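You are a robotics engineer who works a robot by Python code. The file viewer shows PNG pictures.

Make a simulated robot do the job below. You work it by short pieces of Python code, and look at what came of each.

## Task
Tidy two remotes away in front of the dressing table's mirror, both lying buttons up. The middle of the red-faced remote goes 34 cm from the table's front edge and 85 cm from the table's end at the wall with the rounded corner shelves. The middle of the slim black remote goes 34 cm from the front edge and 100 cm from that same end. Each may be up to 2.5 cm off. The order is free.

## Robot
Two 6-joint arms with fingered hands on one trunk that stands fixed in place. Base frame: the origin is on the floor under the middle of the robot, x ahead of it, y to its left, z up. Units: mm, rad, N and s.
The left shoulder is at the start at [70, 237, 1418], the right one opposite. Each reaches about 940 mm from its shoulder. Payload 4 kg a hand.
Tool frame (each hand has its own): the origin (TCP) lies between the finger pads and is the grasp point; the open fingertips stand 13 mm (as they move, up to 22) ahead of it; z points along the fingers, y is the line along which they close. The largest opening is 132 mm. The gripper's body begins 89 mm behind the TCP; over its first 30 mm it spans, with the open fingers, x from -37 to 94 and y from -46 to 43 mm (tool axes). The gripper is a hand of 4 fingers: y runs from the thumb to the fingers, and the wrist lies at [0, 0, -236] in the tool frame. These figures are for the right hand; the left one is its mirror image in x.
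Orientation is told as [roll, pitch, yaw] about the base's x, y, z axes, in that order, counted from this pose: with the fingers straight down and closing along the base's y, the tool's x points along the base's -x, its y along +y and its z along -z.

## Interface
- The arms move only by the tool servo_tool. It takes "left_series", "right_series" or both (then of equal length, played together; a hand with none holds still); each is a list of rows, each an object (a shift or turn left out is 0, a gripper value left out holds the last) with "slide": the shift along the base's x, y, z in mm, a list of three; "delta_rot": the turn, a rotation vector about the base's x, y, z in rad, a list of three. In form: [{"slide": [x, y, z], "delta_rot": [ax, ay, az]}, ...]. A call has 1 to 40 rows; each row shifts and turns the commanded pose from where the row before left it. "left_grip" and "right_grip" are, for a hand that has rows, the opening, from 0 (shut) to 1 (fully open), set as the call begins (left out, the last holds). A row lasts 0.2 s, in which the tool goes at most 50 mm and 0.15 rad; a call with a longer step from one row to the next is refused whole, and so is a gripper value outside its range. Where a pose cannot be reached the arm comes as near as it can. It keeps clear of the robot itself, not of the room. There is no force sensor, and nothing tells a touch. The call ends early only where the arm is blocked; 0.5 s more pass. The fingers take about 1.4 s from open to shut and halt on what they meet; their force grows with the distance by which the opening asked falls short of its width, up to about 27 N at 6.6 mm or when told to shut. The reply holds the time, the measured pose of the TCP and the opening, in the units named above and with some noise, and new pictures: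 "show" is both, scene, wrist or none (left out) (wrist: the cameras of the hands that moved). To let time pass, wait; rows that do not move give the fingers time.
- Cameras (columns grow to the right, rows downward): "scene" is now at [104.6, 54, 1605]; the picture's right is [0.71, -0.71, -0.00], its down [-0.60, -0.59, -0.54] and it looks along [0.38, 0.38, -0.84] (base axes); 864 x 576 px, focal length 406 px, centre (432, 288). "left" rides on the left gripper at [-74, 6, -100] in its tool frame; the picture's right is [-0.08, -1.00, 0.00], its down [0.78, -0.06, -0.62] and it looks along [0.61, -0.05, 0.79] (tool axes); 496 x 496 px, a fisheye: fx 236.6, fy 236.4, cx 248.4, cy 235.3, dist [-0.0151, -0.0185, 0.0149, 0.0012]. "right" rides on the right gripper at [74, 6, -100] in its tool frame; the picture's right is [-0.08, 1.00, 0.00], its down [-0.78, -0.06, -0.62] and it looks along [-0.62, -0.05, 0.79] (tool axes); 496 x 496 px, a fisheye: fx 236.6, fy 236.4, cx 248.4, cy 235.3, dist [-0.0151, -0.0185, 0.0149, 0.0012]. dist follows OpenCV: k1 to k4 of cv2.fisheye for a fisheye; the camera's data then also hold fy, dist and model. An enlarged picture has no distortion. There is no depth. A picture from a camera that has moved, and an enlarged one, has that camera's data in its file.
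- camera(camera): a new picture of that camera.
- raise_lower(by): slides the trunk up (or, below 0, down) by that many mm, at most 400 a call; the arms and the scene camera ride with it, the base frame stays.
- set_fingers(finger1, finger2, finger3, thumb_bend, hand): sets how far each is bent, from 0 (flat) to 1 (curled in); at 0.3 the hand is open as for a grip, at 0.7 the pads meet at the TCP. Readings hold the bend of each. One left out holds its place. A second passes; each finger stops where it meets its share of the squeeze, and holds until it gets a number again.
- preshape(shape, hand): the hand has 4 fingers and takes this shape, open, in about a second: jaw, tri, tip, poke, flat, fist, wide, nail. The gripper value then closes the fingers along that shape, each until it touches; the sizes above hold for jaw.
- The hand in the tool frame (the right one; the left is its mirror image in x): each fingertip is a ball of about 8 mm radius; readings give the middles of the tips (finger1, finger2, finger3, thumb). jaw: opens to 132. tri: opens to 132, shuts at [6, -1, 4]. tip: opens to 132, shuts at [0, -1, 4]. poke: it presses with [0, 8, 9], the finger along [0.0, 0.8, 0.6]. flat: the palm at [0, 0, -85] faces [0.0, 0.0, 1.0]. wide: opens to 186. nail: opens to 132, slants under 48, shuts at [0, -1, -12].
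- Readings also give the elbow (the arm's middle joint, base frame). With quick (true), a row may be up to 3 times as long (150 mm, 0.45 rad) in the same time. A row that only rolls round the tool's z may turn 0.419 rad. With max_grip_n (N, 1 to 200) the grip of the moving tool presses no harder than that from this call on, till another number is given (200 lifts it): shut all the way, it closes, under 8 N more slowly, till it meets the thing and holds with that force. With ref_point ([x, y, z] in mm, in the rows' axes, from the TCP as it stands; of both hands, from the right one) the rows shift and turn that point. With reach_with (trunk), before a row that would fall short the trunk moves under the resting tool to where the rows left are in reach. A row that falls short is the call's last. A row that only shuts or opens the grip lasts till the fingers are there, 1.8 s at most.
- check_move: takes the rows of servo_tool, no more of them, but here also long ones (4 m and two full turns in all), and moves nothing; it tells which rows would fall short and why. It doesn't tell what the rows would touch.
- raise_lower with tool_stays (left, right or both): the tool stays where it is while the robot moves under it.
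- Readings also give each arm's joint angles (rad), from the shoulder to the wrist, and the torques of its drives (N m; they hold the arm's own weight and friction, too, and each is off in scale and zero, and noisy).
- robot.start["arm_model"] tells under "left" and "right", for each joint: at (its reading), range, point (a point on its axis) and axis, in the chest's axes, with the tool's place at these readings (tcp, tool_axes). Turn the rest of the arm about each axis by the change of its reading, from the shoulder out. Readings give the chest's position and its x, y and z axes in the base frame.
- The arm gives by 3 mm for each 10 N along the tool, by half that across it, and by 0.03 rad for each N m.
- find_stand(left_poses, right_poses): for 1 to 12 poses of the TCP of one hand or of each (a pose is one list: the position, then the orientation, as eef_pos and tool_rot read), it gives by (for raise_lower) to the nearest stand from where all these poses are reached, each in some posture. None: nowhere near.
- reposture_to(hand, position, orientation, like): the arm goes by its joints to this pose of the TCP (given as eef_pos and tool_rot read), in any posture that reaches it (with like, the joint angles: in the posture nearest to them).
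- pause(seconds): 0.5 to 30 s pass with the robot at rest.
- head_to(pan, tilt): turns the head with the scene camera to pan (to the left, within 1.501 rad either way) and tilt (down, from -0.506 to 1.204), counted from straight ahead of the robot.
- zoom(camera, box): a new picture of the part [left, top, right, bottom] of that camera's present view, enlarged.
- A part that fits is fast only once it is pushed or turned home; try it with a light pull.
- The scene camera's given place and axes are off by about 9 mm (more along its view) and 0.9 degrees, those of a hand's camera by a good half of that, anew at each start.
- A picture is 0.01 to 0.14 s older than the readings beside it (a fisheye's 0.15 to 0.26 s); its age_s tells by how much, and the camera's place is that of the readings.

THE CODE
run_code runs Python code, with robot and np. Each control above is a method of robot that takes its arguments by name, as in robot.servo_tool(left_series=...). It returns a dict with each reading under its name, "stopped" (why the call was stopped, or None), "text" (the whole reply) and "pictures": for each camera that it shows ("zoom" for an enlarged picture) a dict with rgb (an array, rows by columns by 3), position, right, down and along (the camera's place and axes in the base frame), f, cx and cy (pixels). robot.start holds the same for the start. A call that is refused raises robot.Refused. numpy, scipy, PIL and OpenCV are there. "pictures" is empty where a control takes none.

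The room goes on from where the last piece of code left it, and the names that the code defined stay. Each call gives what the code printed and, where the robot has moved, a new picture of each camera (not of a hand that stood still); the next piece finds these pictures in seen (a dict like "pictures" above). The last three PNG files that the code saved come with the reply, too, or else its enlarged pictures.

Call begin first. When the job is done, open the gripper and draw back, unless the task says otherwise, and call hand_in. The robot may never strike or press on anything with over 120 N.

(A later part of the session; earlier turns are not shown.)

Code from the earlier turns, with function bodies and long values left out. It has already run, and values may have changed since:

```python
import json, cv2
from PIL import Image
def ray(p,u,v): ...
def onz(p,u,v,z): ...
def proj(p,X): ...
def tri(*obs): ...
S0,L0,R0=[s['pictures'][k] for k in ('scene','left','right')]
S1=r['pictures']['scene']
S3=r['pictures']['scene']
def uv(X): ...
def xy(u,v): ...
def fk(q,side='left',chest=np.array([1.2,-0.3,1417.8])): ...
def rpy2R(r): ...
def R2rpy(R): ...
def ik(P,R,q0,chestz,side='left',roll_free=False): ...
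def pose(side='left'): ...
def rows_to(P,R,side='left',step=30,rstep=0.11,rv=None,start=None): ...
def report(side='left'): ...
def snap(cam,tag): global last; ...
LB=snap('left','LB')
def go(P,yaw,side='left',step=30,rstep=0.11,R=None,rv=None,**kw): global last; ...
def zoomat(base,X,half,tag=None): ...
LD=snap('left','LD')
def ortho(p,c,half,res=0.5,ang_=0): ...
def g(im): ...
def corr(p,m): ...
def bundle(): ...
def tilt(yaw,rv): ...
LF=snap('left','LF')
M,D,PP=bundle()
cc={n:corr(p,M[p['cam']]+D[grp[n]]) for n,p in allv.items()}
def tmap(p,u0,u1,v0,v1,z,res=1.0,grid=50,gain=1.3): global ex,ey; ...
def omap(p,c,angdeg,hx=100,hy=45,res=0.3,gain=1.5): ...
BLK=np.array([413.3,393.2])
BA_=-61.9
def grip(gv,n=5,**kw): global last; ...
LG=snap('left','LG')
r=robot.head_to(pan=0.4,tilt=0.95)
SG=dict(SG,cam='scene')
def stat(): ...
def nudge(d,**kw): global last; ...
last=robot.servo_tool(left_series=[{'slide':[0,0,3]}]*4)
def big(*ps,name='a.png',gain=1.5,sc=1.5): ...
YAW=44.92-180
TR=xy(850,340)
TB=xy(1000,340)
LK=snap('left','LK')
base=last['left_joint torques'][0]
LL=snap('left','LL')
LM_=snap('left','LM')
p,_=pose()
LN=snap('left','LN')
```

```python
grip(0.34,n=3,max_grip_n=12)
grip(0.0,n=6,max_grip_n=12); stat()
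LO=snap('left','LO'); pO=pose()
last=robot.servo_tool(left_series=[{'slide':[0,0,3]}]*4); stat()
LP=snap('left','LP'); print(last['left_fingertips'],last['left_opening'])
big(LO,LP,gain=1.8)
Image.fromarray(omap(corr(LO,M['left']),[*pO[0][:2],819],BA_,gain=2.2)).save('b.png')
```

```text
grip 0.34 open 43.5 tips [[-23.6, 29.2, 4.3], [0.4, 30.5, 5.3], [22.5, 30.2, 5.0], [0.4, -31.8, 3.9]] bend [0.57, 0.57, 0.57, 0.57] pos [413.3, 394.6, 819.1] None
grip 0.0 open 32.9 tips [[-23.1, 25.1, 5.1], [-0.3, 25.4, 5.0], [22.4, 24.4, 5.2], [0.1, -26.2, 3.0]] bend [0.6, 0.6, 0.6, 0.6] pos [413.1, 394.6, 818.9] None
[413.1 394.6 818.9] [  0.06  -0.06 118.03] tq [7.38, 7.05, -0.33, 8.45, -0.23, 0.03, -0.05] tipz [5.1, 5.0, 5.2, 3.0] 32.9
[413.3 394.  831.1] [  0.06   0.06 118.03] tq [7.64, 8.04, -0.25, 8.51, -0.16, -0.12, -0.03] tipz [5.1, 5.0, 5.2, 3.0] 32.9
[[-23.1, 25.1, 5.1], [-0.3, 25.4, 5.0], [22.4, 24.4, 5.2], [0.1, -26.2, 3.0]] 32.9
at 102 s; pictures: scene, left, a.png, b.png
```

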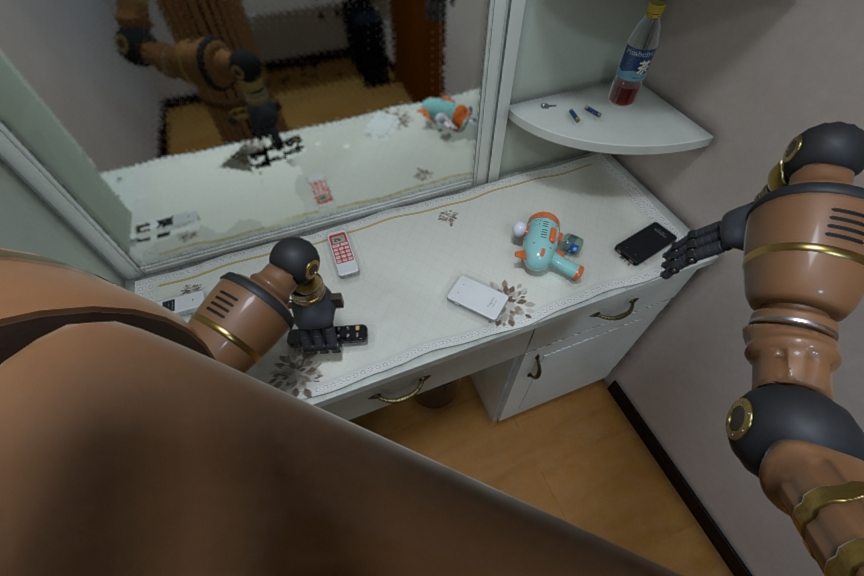

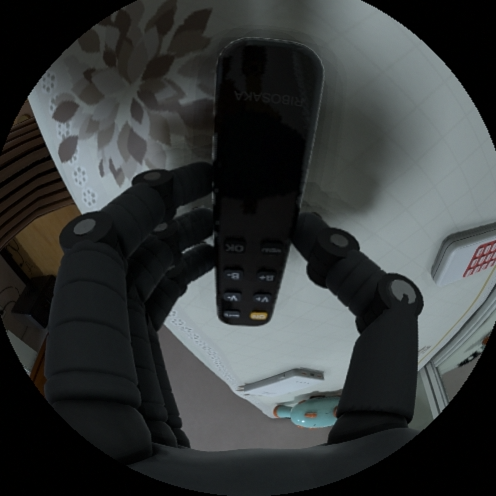

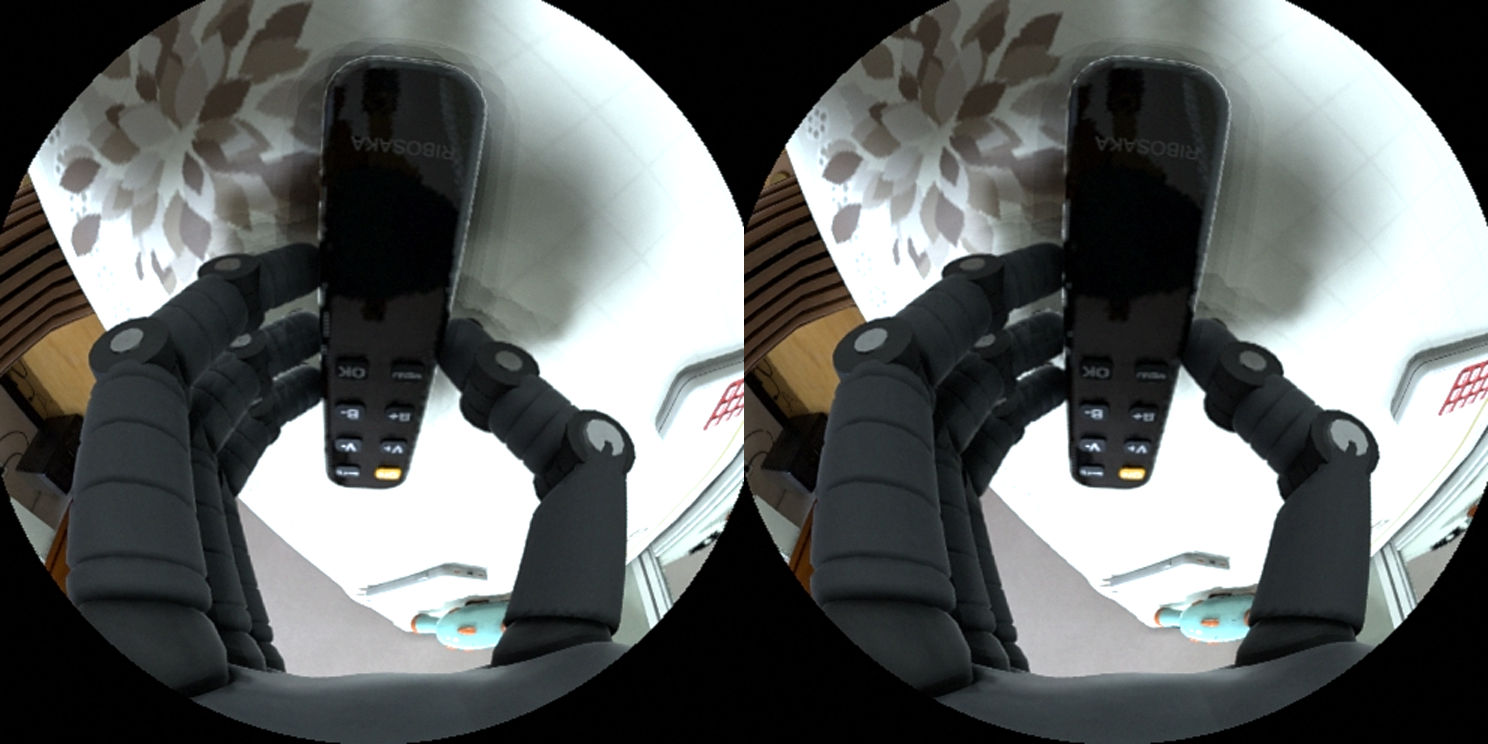

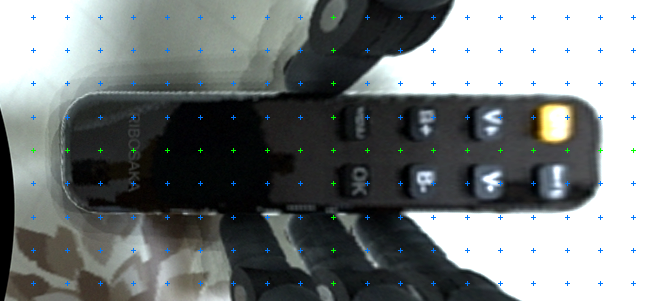

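```python
go([*pO[0][:2],870],BA_-180,step=10)
go([*TB,870],YAW,step=15,rstep=0.07)
go([*TB,828],YAW,step=8); stat()
LQ=snap('left','LQ')
p,_=pose(); nudge([TB[0]-p[0],TB[1]-p[1],823-p[2]])
base=np.mean([last['left_joint torques'][3],robot.pause(seconds=0.5)['left_joint torques'][3]])
for i in range(5):
    nudge([0,0,-1.5])
    if last['left_joint torques'][3]<base-1.2 or last['left_eef_pos'][2]<818.3: print('down'); break
LR=snap('left','LR'); stat(); big(LQ,LR,gain=1.6)
```

```text
left [411.2 395.3 870.3] rot [ -0.52   0.11 118.6 ] open 32.9 q [-0.1   0.59  0.    1.88  0.59 -1.72 -2.47] elbow uv [1202.09  -94.88] stopped None chest 1379.0
left [521.2 596.7 870.2] rot [   0.34   -0.11 -135.45] open 32.9 q [ 0.4   0.7   0.    1.04  0.65 -1.55 -1.13] elbow uv [1131.62   25.93] stopped None chest 1379.1
left [518.6 597.8 827.3] rot [  -0.23   -0.06 -135.1 ] open 32.9 q [ 0.42  0.65  0.    0.9   0.59 -1.45 -1.18] elbow uv [1111.68   25.53] stopped None chest 1378.7
[518.6 597.8 827.3] [  -0.23   -0.06 -135.1 ] tq [13.2, 12.93, -0.23, 8.52, -0.21, 0.02, 0.01] tipz [5.1, 5.0, 5.2, 3.0] 32.9
[520.6 597.7 823.4] [  -0.23   -0.06 -134.99] tq [13.37, 12.9, -0.13, 8.51, -0.11, -0.05, 0.0] tipz [5.1, 5.0, 5.2, 3.0] 32.9
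[521.4 599.1 822.2] [  -0.23   -0.06 -135.1 ] tq [13.99, 12.22, -0.33, 7.99, -0.22, 0.04, -0.04] tipz [5.1, 5.0, 5.2, 3.0] 32.9
[519.6 597.7 821.3] [  -0.23   -0.06 -135.1 ] tq [13.41, 12.52, 0.07, 8.58, -0.11, 0.1, 0.04] tipz [5.1, 5.0, 5.2, 3.0] 32.9
[520.9 598.5 819.4] [  -0.23   -0.06 -135.1 ] tq [13.78, 12.09, -0.06, 8.08, -0.21, 0.05, -0.03] tipz [5.1, 5.0, 5.2, 3.0] 32.9
[519.7 598.7 819.4] [  -0.23   -0.06 -135.1 ] tq [12.71, 12.15, -0.18, 8.17, -0.08, 0.18, 0.03] tipz [5.1, 5.0, 5.2, 3.0] 32.9
[519.7 598.6 819. ] [  -0.23   -0.06 -135.1 ] tq [12.82, 11.75, -0.24, 7.45, -0.11, 0.21, -0.07] tipz [5.1, 5.0, 5.2, 3.0] 33.1
[519.7 598.6 818.9] [  -0.23   -0.06 -135.1 ] tq [12.56, 11.36, -0.45, 7.4, -0.08, 0.1, 0.02] tipz [5.1, 5.0, 5.2, 3.0] 33.1
at 116 s; pictures: scene, left, a.png
```

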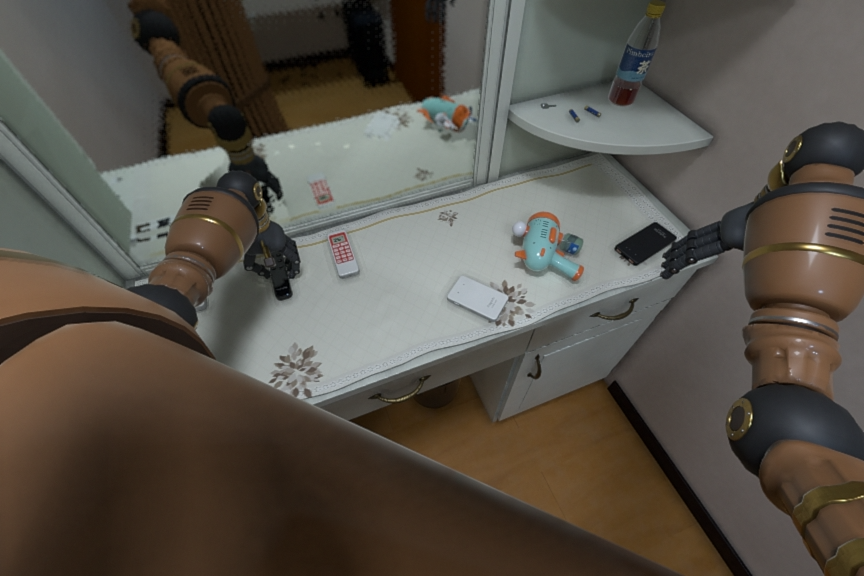

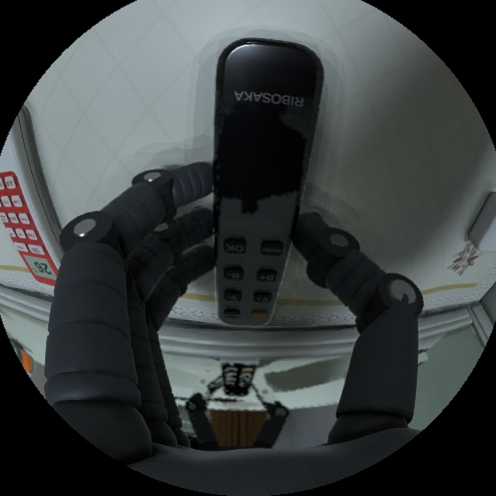

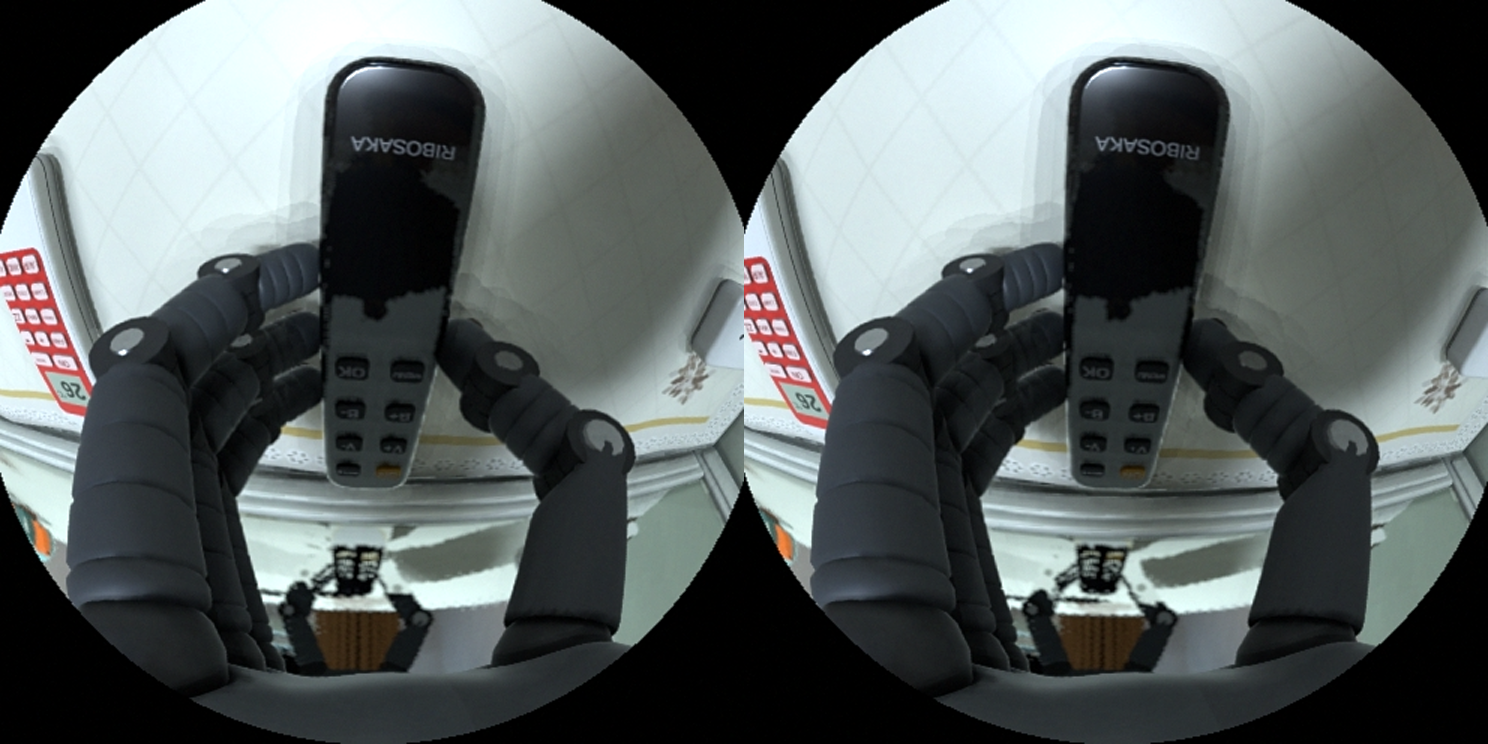

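```python
nudge([0,0,3.5])
grip(0.40,n=6); grip(0.5,n=6)
p,_=pose(); go([p[0],p[1],900],YAW,step=8)
LS=snap('left','LS')
go([*xy(925,250),930],YAW,step=20); LT=snap('left','LT')
go([*xy(1050,60),950],YAW,step=25); LU=snap('left','LU')
r=robot.head_to(pan=0.55,tilt=0.8); SH=dict(r['pictures']['scene'],cam='scene')
SHz=zoomat(SH,[*xy(925,340),815],70)
def mk(p,cam,z):
    im=tmap(corr(p,M[cam]),750,1100,230,470,z,0.5,gain=1.4)
    for u in (850,1000):
        c=(int((1100-u)/.5),int((470-340)/.5)); cv2.circle(im,c,50,(0,255,0),1); cv2.drawMarker(im,c,(0,255,0),0,12)
    return im
Image.fromarray(np.vstack([np.hstack([mk(LS,'left',820),mk(LT,'left',820)]),np.hstack([mk(LU,'left',820),mk(SHz,'scene',820)])])).save('a.png')
```

```text
[521.5 599.8 821.1] [  -0.23   -0.06 -135.1 ] tq [13.49, 12.72, -0.44, 8.22, -0.13, -0.08, -0.03] tipz [5.1, 5.0, 5.2, 3.0] 33.1
grip 0.4 open 53.5 tips [[-23.3, 35.6, 4.9], [-0.5, 35.6, 4.4], [23.2, 34.5, 5.3], [-0.7, -36.1, 2.5]] bend [0.54, 0.54, 0.54, 0.53] pos [521.2, 599.7, 821.2] None
grip 0.5 open 64.4 tips [[-22.7, 41.1, 5.0], [-0.2, 40.8, 4.8], [22.8, 40.6, 4.7], [-0.1, -42.2, 2.6]] bend [0.5, 0.5, 0.5, 0.5] pos [521.2, 599.7, 821.2] None
left [520.4 598.3 899.9] rot [  -0.23   -0.06 -135.1 ] open 64.5 q [ 0.38  0.74  0.    1.13  0.67 -1.62 -1.08] elbow uv [1142.16   27.96] stopped None chest 1379.0
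left [509.4 482.  931.3] rot [   0.29    0.   -135.05] open 64.5 q [ 0.25  0.66  0.    1.55  0.66 -1.8  -0.8 ] elbow uv [1148.9    -5.85] stopped None chest 1379.5
Traceback (most recent call last):
  File "code29", line 7, in <module>
    go([*xy(1050,60),950],YAW,step=25); LU=snap('left','LU')
    ~~^^^^^^^^^^^^^^^^^^^^^^^^^^^^^^^^
  File "code9", line 9, in go
    raise RuntimeError(c['text'])
RuntimeError: left hand would fall short: row 8, 9, 10 (row 8: the arm can't take that pose from this posture; short by 17.0 mm and 0.0 rad; the last pose is in reach with the trunk moved by -500.0 mm; with reach_with the robot looks for a place from which the rows are in reach)
left fingertips at the last pose, as now bent (base frame): [[299.0, 390.0, 943.0], [315.0, 406.0, 943.0], [331.0, 422.0, 943.0], [256.0, 464.0, 945.0]]
at 126 s; pictures: scene, left
```

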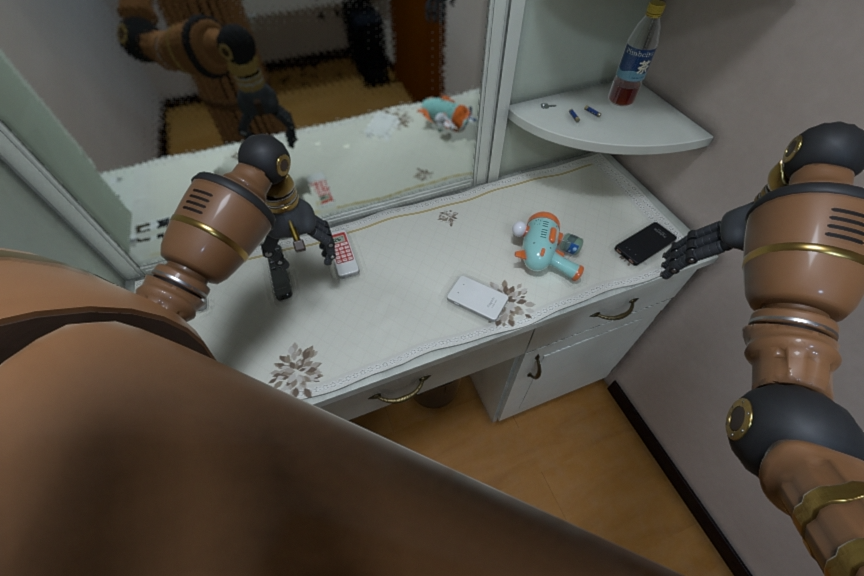

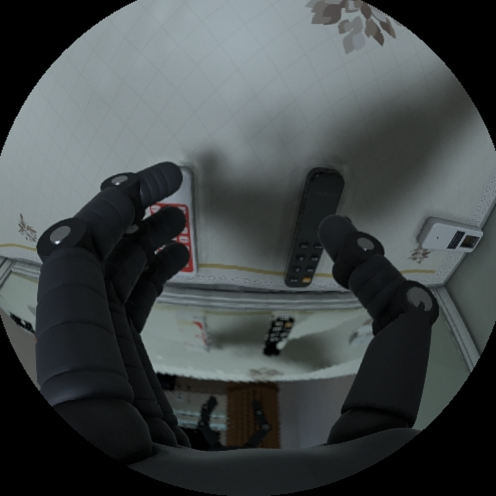

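```python
grip(1.0,n=5,max_grip_n=200); LT=snap('left','LT')
last=robot.raise_lower(by=60); report()
go([*xy(925,190),985],YAW,step=20); LU=snap('left','LU'); LUz=zoomat(LU,[*xy(925,340),815],110)
go([*xy(760,-10),970],YAW,step=25)
r=robot.head_to(pan=0.5,tilt=0.85); SH=dict(r['pictures']['scene'],cam='scene')
SHz=zoomat(SH,[*xy(925,340),815],70)
def mk(p,cam,z):
    im=tmap(corr(p,M[cam]),750,1100,230,470,z,0.5,gain=1.4)
    for u in (850,1000):
        c=(int((1100-u)/.5),int((470-340)/.5)); cv2.circle(im,c,50,(0,255,0),1); cv2.drawMarker(im,c,(0,255,0),0,12)
    return im
Image.fromarray(np.vstack([np.hstack([mk(LS,'left',820),mk(LT,'left',820)]),np.hstack([mk(LUz,'left',820),mk(SHz,'scene',820)])])).save('a.png')
Image.fromarray(SHz['rgb']).save('b.png')
```

```text
grip 1.0 open 131.7 tips [[-23.3, 74.4, 5.1], [-0.1, 73.5, 4.9], [23.6, 74.2, 4.6], [-0.4, -76.1, 3.7]] bend [0.3, 0.3, 0.3, 0.29] pos [508.7, 481.5, 930.8] None
left [510.5 481.5 989.8] rot [   0.29   -0.06 -135.05] open 131.7 q [ 0.25  0.67  0.    1.55  0.66 -1.8  -0.8 ] elbow uv [1148.41   -5.63] stopped None chest 1437.2
left [466.1 438.2 986.4] rot [   0.29    0.   -135.05] open 131.7 q [ 0.1   0.68  0.    1.77  0.7  -1.81 -0.66] elbow uv [1181.39  -33.61] stopped None chest 1437.3
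Traceback (most recent call last):
  File "code30", line 5, in <module>
    go([*xy(760,-10),970],YAW,step=25)
    ~~^^^^^^^^^^^^^^^^^^^^^^^^^^^^^^^^
  File "code9", line 9, in go
    raise RuntimeError(c['text'])
RuntimeError: left hand would fall short: row 7 (row 7: joint 5 at its end (1 is at the shoulder); short by 13.0 mm and 0.017 rad; no clear posture reaches the last pose from here; it does with the tool turned by [-0.192, -0.192, 0.0] rad about the base axes; with reach_with the robot looks for a place from which the rows are in reach)
left fingertips at the last pose, as now bent (base frame): [[477.0, 113.0, 964.0], [493.0, 129.0, 964.0], [509.0, 145.0, 964.0], [387.0, 235.0, 966.0]]
at 132 s; pictures: scene, right, left, 211_zoom.png
```

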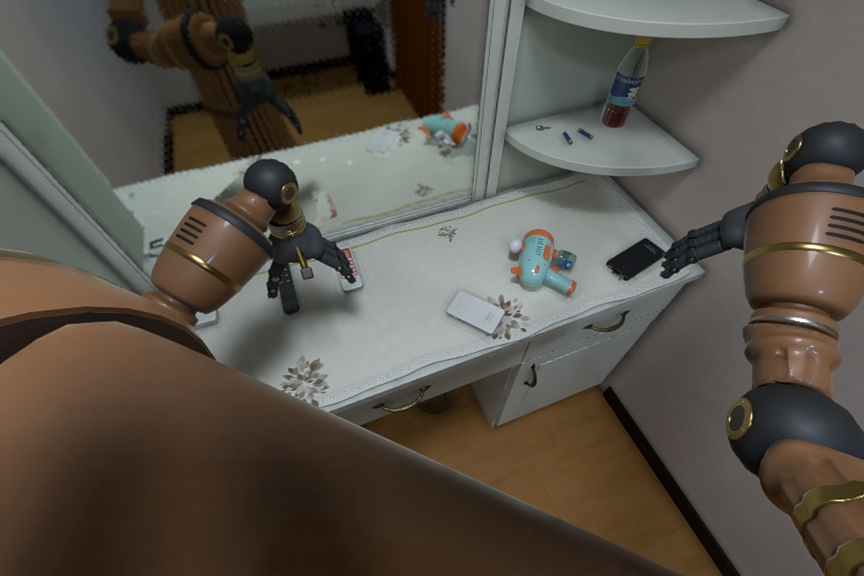

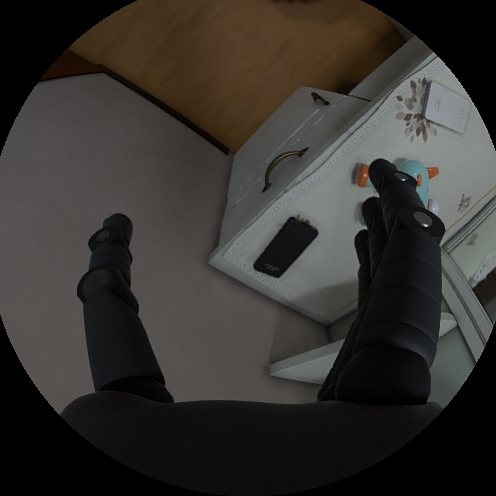

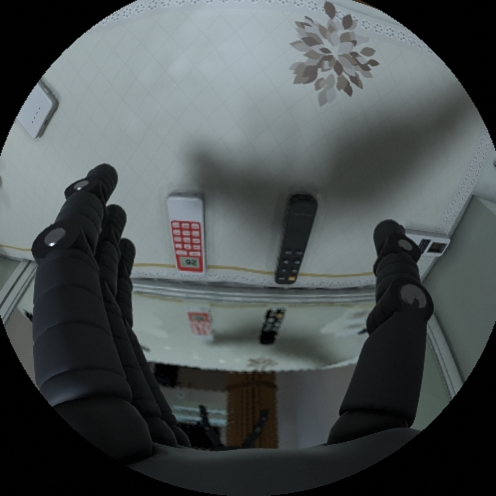

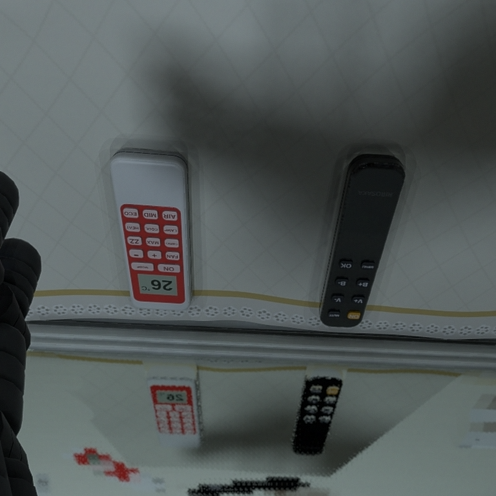

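```python
go([500,190,985],None,R=tilt(-135,[0,-25,0]),step=25)
r=robot.head_to(pan=0.5,tilt=0.85); SH=dict(r['pictures']['scene'],cam='scene')
SHz=zoomat(SH,[*xy(925,340),815],70)
def mk(p,cam,z):
    im=tmap(corr(p,M[cam]),750,1100,230,470,z,0.5,gain=1.4)
    for u in (850,1000):
        c=(int((1100-u)/.5),int((470-340)/.5)); cv2.circle(im,c,50,(0,255,0),1); cv2.drawMarker(im,c,(0,255,0),0,12)
    return im
Image.fromarray(np.vstack([np.hstack([mk(LS,'left',820),mk(LT,'left',820)]),np.hstack([mk(LUz,'left',820),mk(SHz,'scene',820)])])).save('a.png')
Image.fromarray(np.vstack([tmap(corr(p,M['scene']),-50,1400,-30,480,812,1.0) for p in (S3,SH)])).save('b.png')
```

```text
Traceback (most recent call last):
  File "code31", line 2, in <module>
    go([500,190,985],None,R=tilt(-135,[0,-25,0]),step=25)
    ~~^^^^^^^^^^^^^^^^^^^^^^^^^^^^^^^^^^^^^^^^^^^^^^^^^^^
  File "code9", line 9, in go
    raise RuntimeError(c['text'])
RuntimeError: left hand would fall short: row 11 (row 11: the arm would meet the robot's body; short by 12.0 mm and 0.017 rad; no clear posture reaches the last pose from here; it does with the tool turned by [-0.175, -0.192, -0.087] rad about the base axes; with reach_with the robot looks for a place from which the rows are in reach)
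left fingertips at the last pose, as now bent (base frame): [[534.0, 122.0, 994.0], [549.0, 138.0, 1001.0], [564.0, 154.0, 1008.0], [452.0, 244.0, 958.0]]
at 132 s; pictures: scene
```

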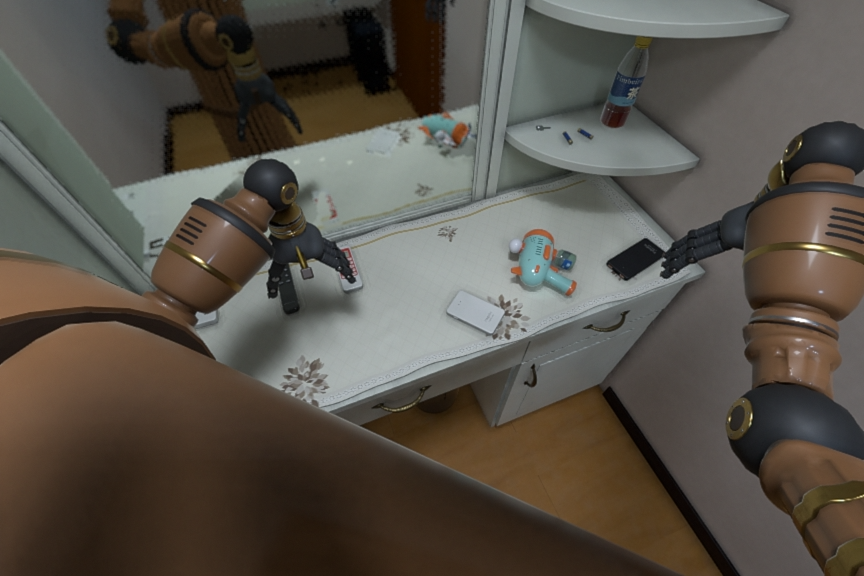

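```python
for P,rv in [([520,235,985],[0,-15,0]),([520,260,985],[0,-15,0]),([500,290,985],[0,-15,0])]:
    try: go(P,None,R=tilt(-135,rv),step=25); break
    except RuntimeError as e: print(str(e)[:120])
r=robot.head_to(pan=0.5,tilt=0.85); SH=dict(r['pictures']['scene'],cam='scene')
SHz=zoomat(SH,[*xy(925,340),815],70)
def mk(p,cam,z):
    im=tmap(corr(p,M[cam]),750,1100,230,470,z,0.5,gain=1.4)
    for u in (850,1000):
        c=(int((1100-u)/.5),int((470-340)/.5)); cv2.circle(im,c,50,(0,255,0),1); cv2.drawMarker(im,c,(0,255,0),0,12)
    return im
Image.fromarray(np.vstack([np.hstack([mk(LS,'left',820),mk(LT,'left',820)]),np.hstack([mk(LUz,'left',820),mk(SHz,'scene',820)])])).save('a.png')
Image.fromarray(np.vstack([tmap(corr(p,M['scene']),-50,1400,-30,480,812,1.0) for p in (S3,SH)])).save('b.png')
```

```text
left [518.8 233.9 986.8] rot [  10.31   11.   -133.96] open 131.7 q [ 0.11 -0.01  0.    1.94 -0.02 -1.79 -0.79] elbow uv [1009.63 -187.66] stopped None chest 1440.1
at 135 s; pictures: scene, left, a.png, b.png
```

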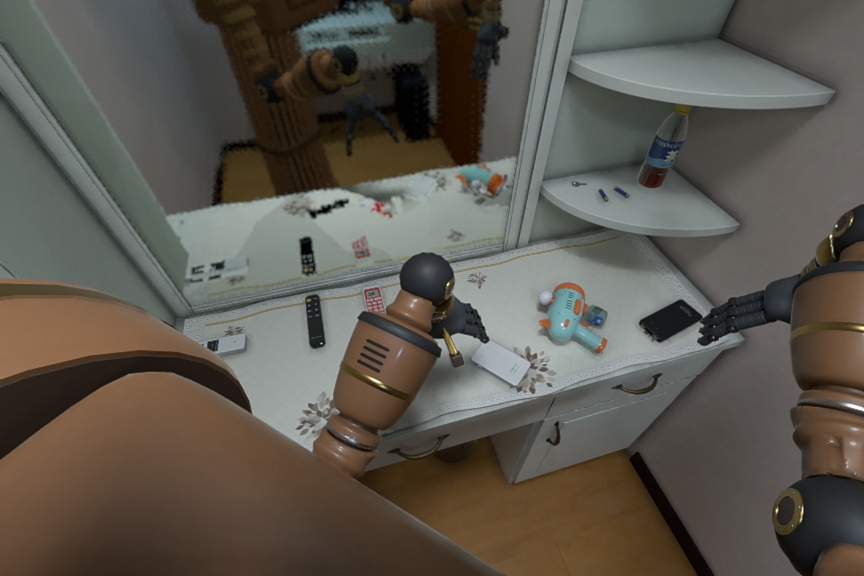

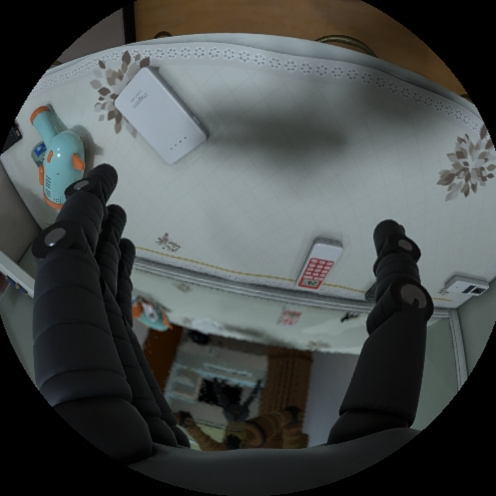

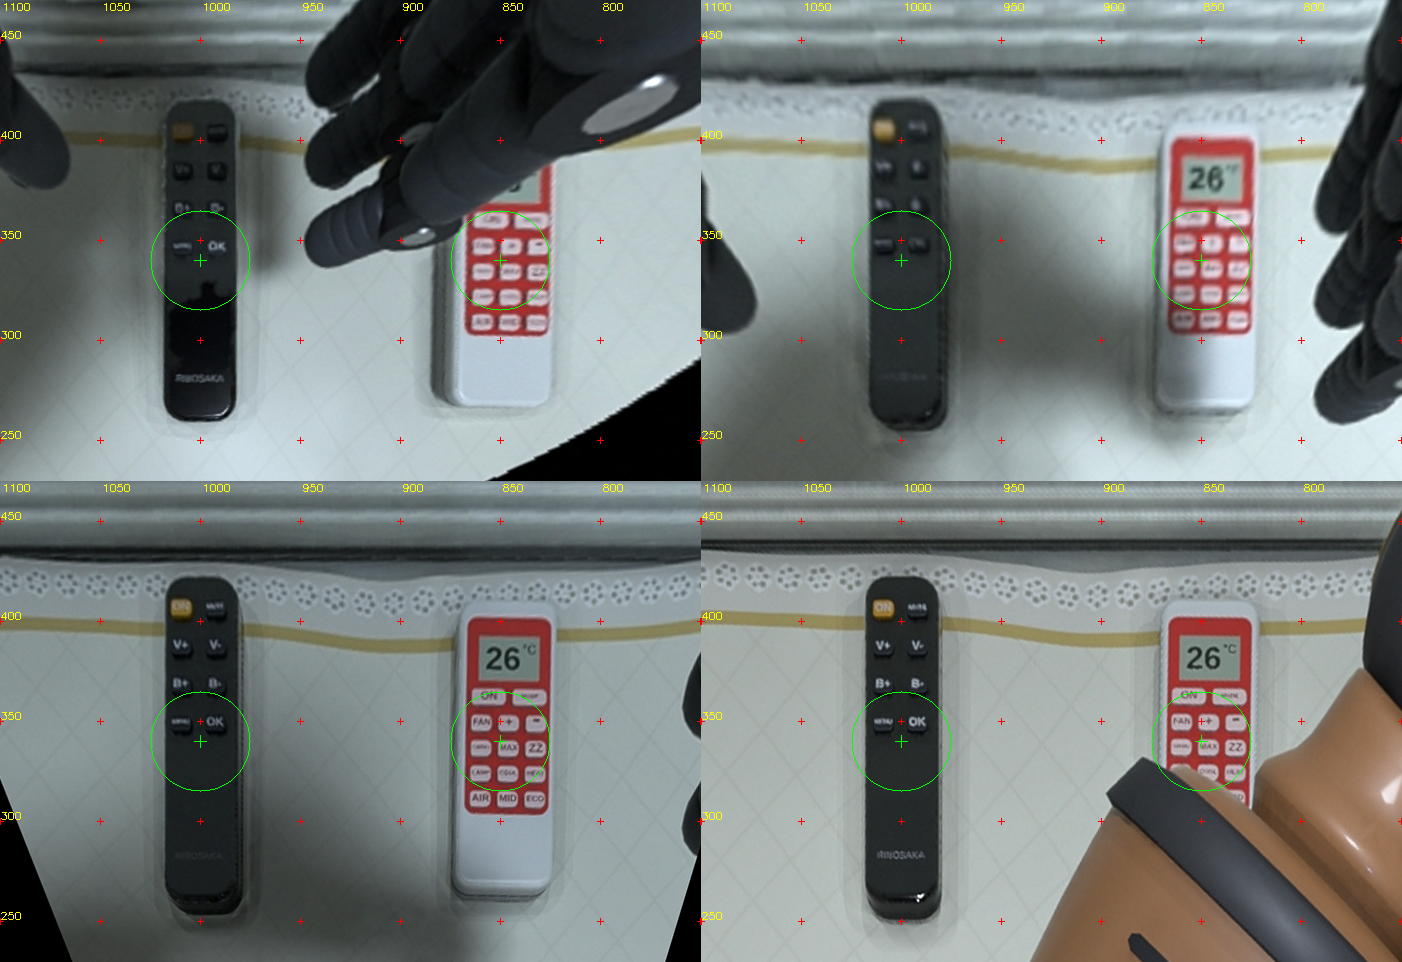

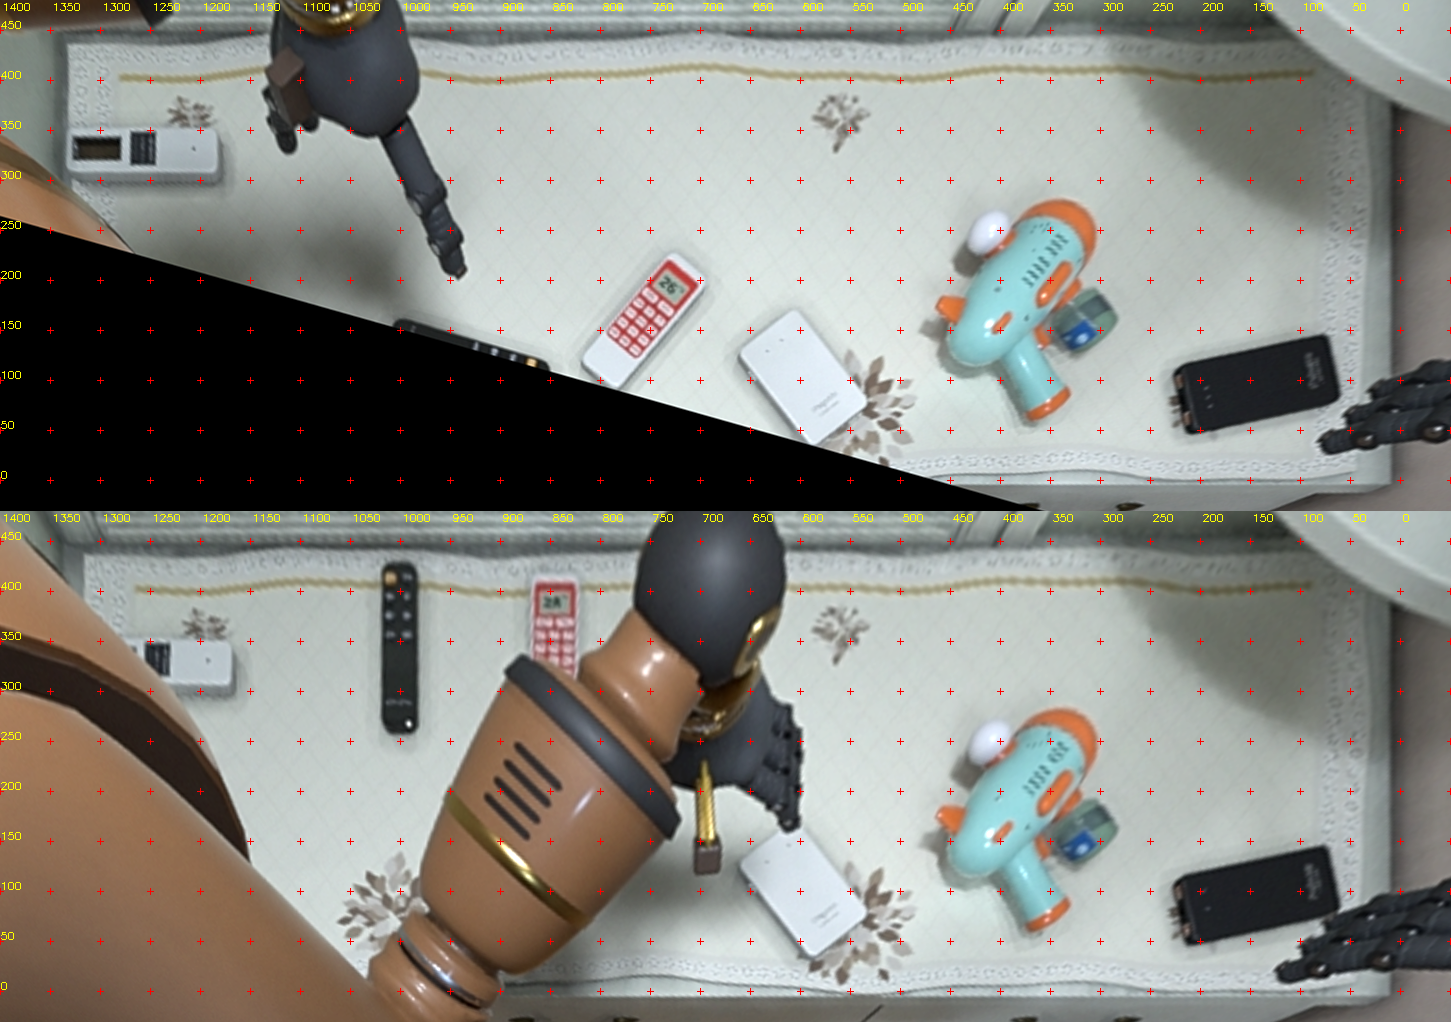

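```python
ims=[tmap(corr(p,M[c]),1080,1380,230,470,805,0.6) for p,c in ((L0,'left'),(LB,'left'),(LU,'left'),(S1,'scene'),(S3,'scene'),(SH,'scene'))]
Image.fromarray(np.vstack([np.hstack(ims[:3]),np.hstack(ims[3:])])).save('a.png')
```

```text
at 135 s; pictures: a.png
```

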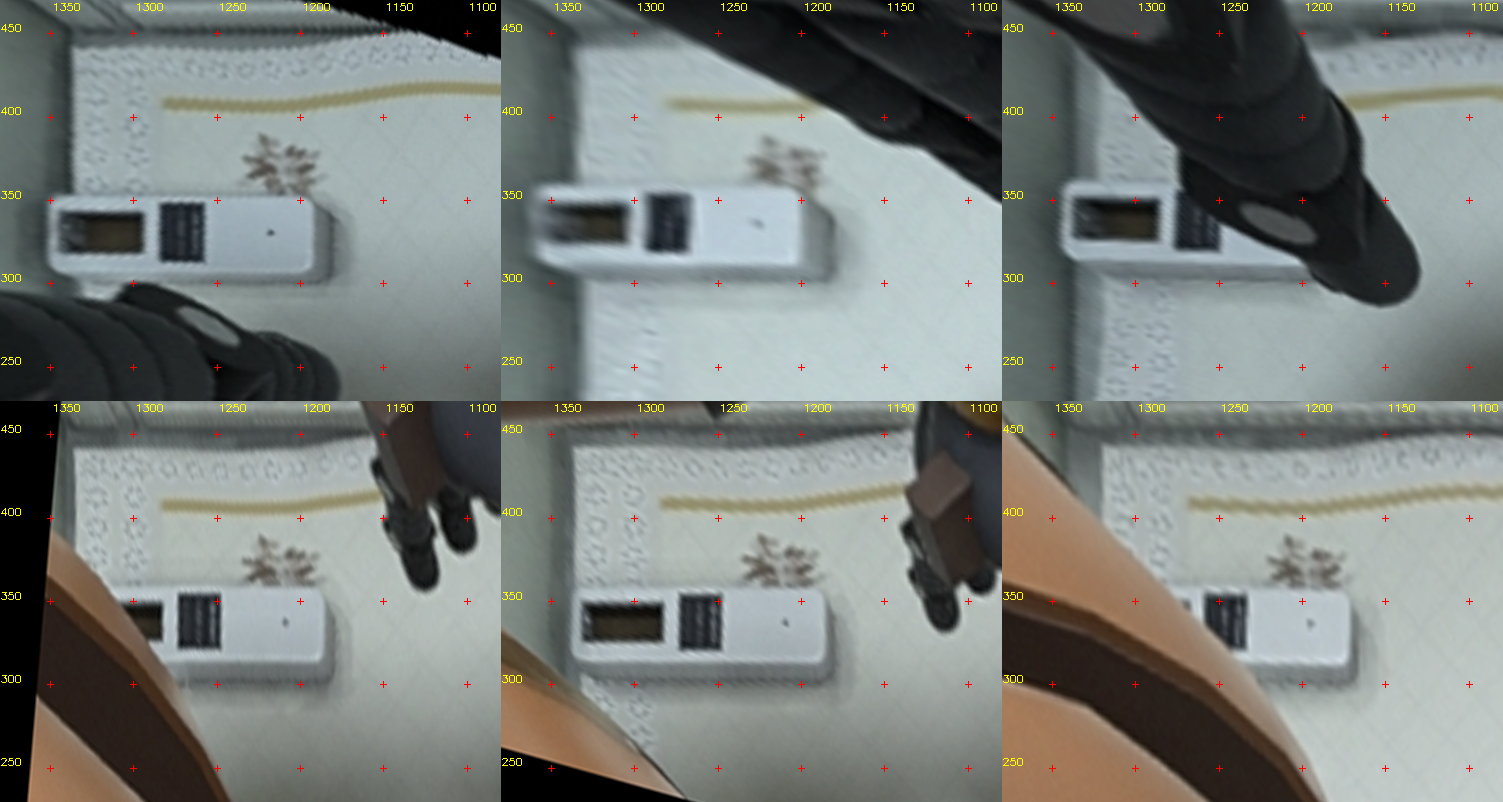

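```python
LV=snap('left','LV'); SHf=zoomat(SH,[*xy(1000,150),805],110)
ims=[tmap(corr(p,M[c]),400,1400,-20,470,803.5,1.25,gain=1.3) for p,c in ((LB,'left'),(LU,'left'),(LF,'left'),(LV,'left'),(S1,'scene'),(SH,'scene'))]
Image.fromarray(np.vstack([np.hstack(ims[0:2]),np.hstack(ims[2:4]),np.hstack(ims[4:])])).save('a.png')
for k,ref,news in (('flL','Z7',[(LU,'left'),(LV,'left'),(LN,'left'),(LM_,'left'),(SG,'scene')]),('flB','Z1',[(LV,'left'),(SH,'scene'),(LG,'left'),(LL,'left'),(SG,'scene')]),('flR','Z1',[(LV,'left'),(SH,'scene'),(SG,'scene')])):
    X=PP[k]; res=.5; h=22; T=g(ortho(cc[ref],X,h+25,res))[50:-50,50:-50]
    for p,c in news:
        r=cv2.matchTemplate(g(ortho(corr(p,M[c]),X,h+25,res)),T,cv2.TM_CCOEFF_NORMED); _,mx,_,loc=cv2.minMaxLoc(r)
        print(k,p.get('tag'),c,round(mx,2),'du,dv',-(np.array(loc)-50)*res)
```

```text
flL LU left 0.99 du,dv [-0.5  0.5]
flL LV left 0.98 du,dv [-1.5  1. ]
flL LN left 0.94 du,dv [0.5 0.5]
flL LM left 0.98 du,dv [1. 0.]
flL None scene 0.23 du,dv [-8.5 10. ]
flB LV left 0.84 du,dv [-2.  0.]
flB None scene 0.87 du,dv [0.5 0. ]
flB LG left 0.84 du,dv [-1.  0.]
flB LL left 0.44 du,dv [1. 0.]
flB None scene 0.88 du,dv [0. 0.]
flR LV left 0.83 du,dv [-1.  0.]
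flR None scene 0.95 du,dv [0. 0.]
flR None scene 0.94 du,dv [ 0.  -0.5]
at 135 s; pictures: scene, a.png
```

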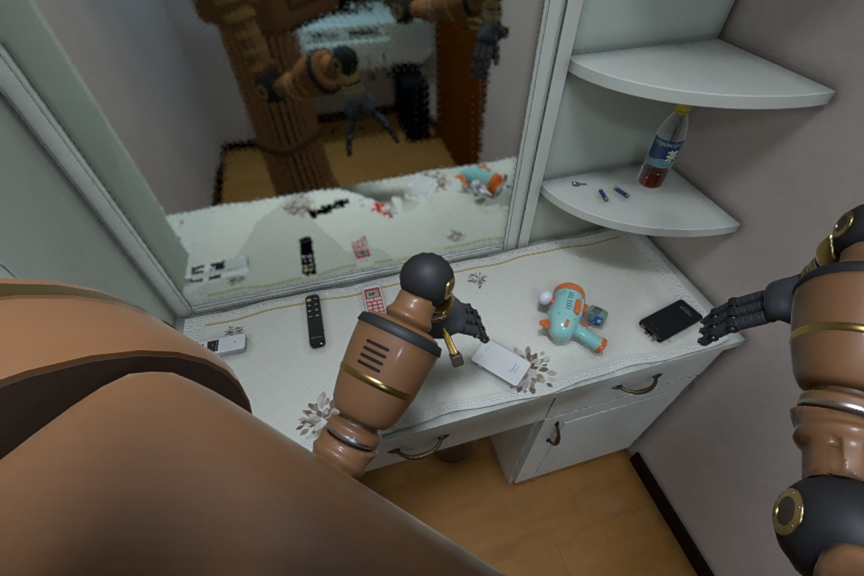

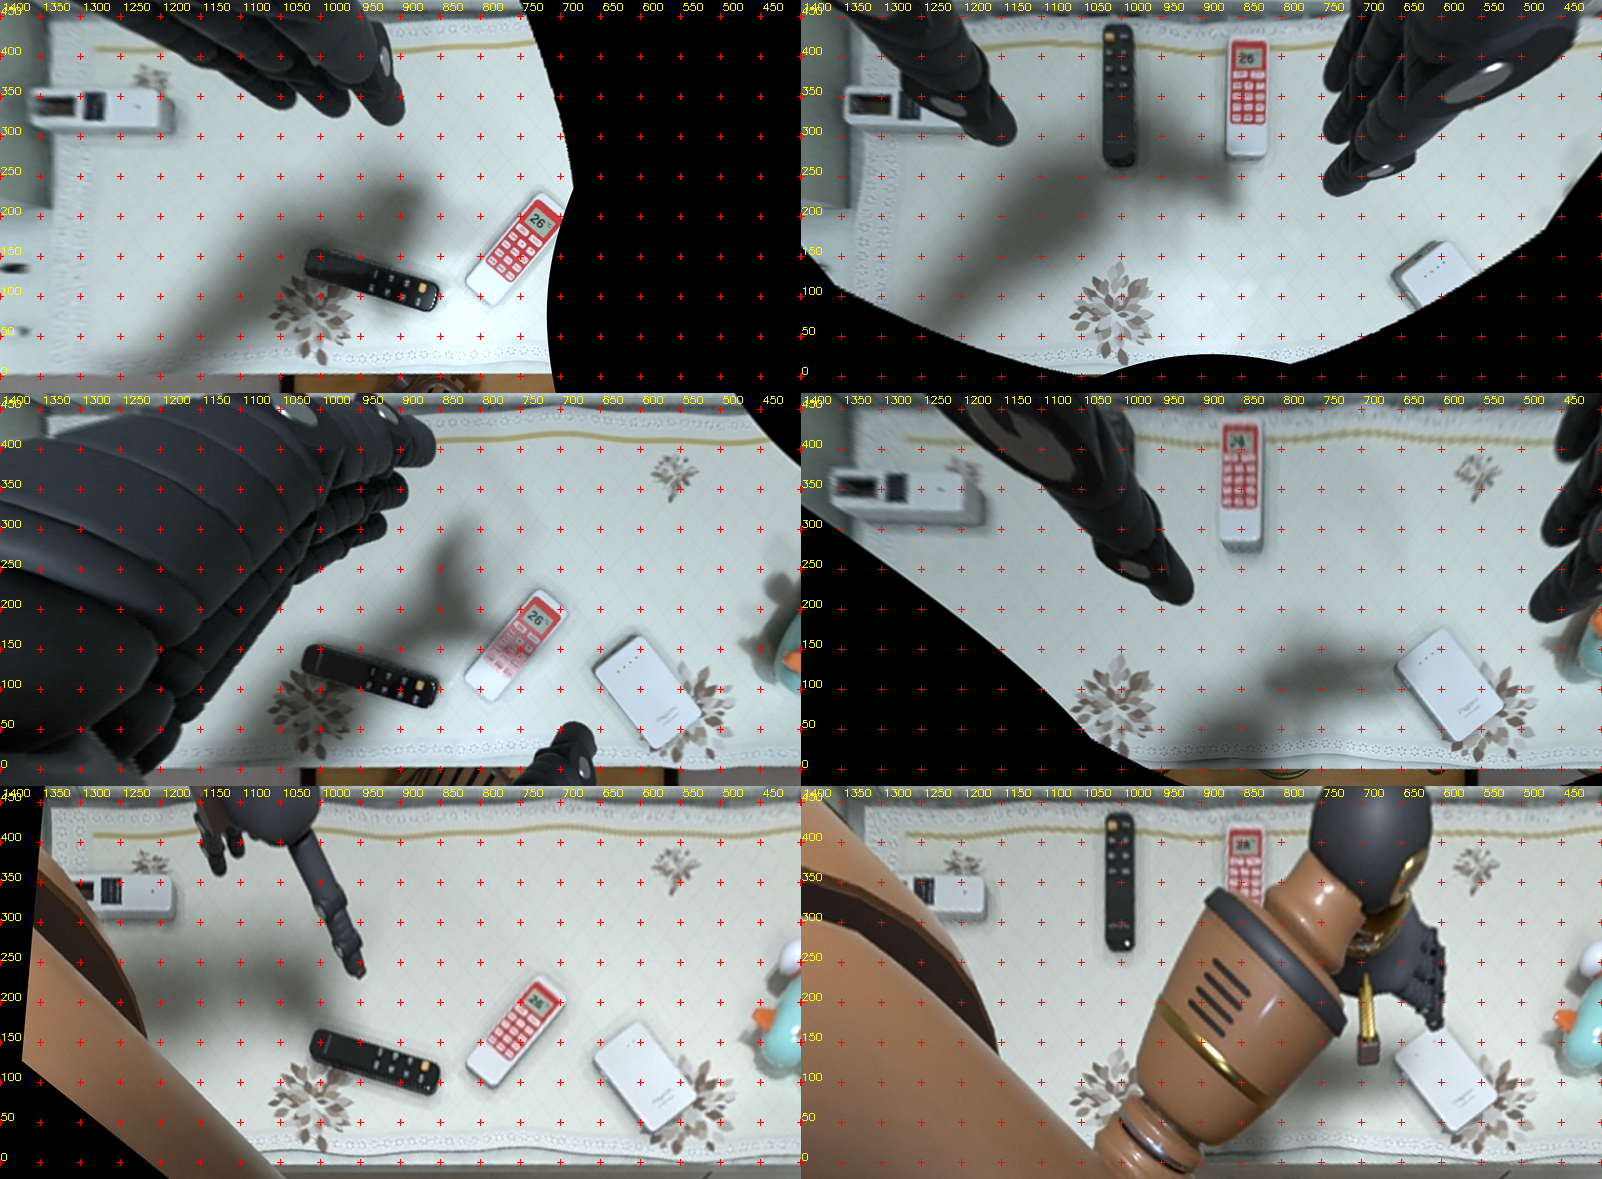

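```python
ps=[('LD',LD),('LK',LK),('LL',LL),('LQ',LQ),('LR',LR),('LS',LS),('LT',LT),('LU',LU)]
ims=[]
for n,p in ps:
    im=tmap(corr(p,M['left']),600,1380,280,470,803.5,1.0,gain=1.5); cv2.putText(im,n,(30,180),0,0.7,(0,255,0),2); ims.append(im)
Image.fromarray(np.vstack([np.hstack(ims[i:i+2]) for i in range(0,8,2)])).save('a.png')
last=robot.pause(seconds=10)
go([*xy(800,200),975],YAW,step=20); LW=snap('left','LW'); 
LWz=zoomat(LW,[*xy(800,340),805],120)
Image.fromarray(np.vstack([tmap(corr(LW,M['left']),500,1300,200,470,803.5,0.6,gain=1.5),tmap(corr(LW,M['left']),500,1300,200,470,820,0.6,gain=1.5)])).save('b.png')
Image.fromarray(cv2.resize(np.clip(LWz['rgb']*1.6,0,255).astype(np.uint8),None,fx=2,fy=2)).save('c.png')
```

```text
left [562.5 357.5 975.4] rot [   0.4    -0.06 -134.87] open 131.7 q [ 0.38  0.3   0.    1.5   0.3  -1.89 -0.8 ] elbow uv [1024.68  -45.41] stopped None chest 1438.9
at 148 s; pictures: scene, left, a.png, b.png, c.png
```

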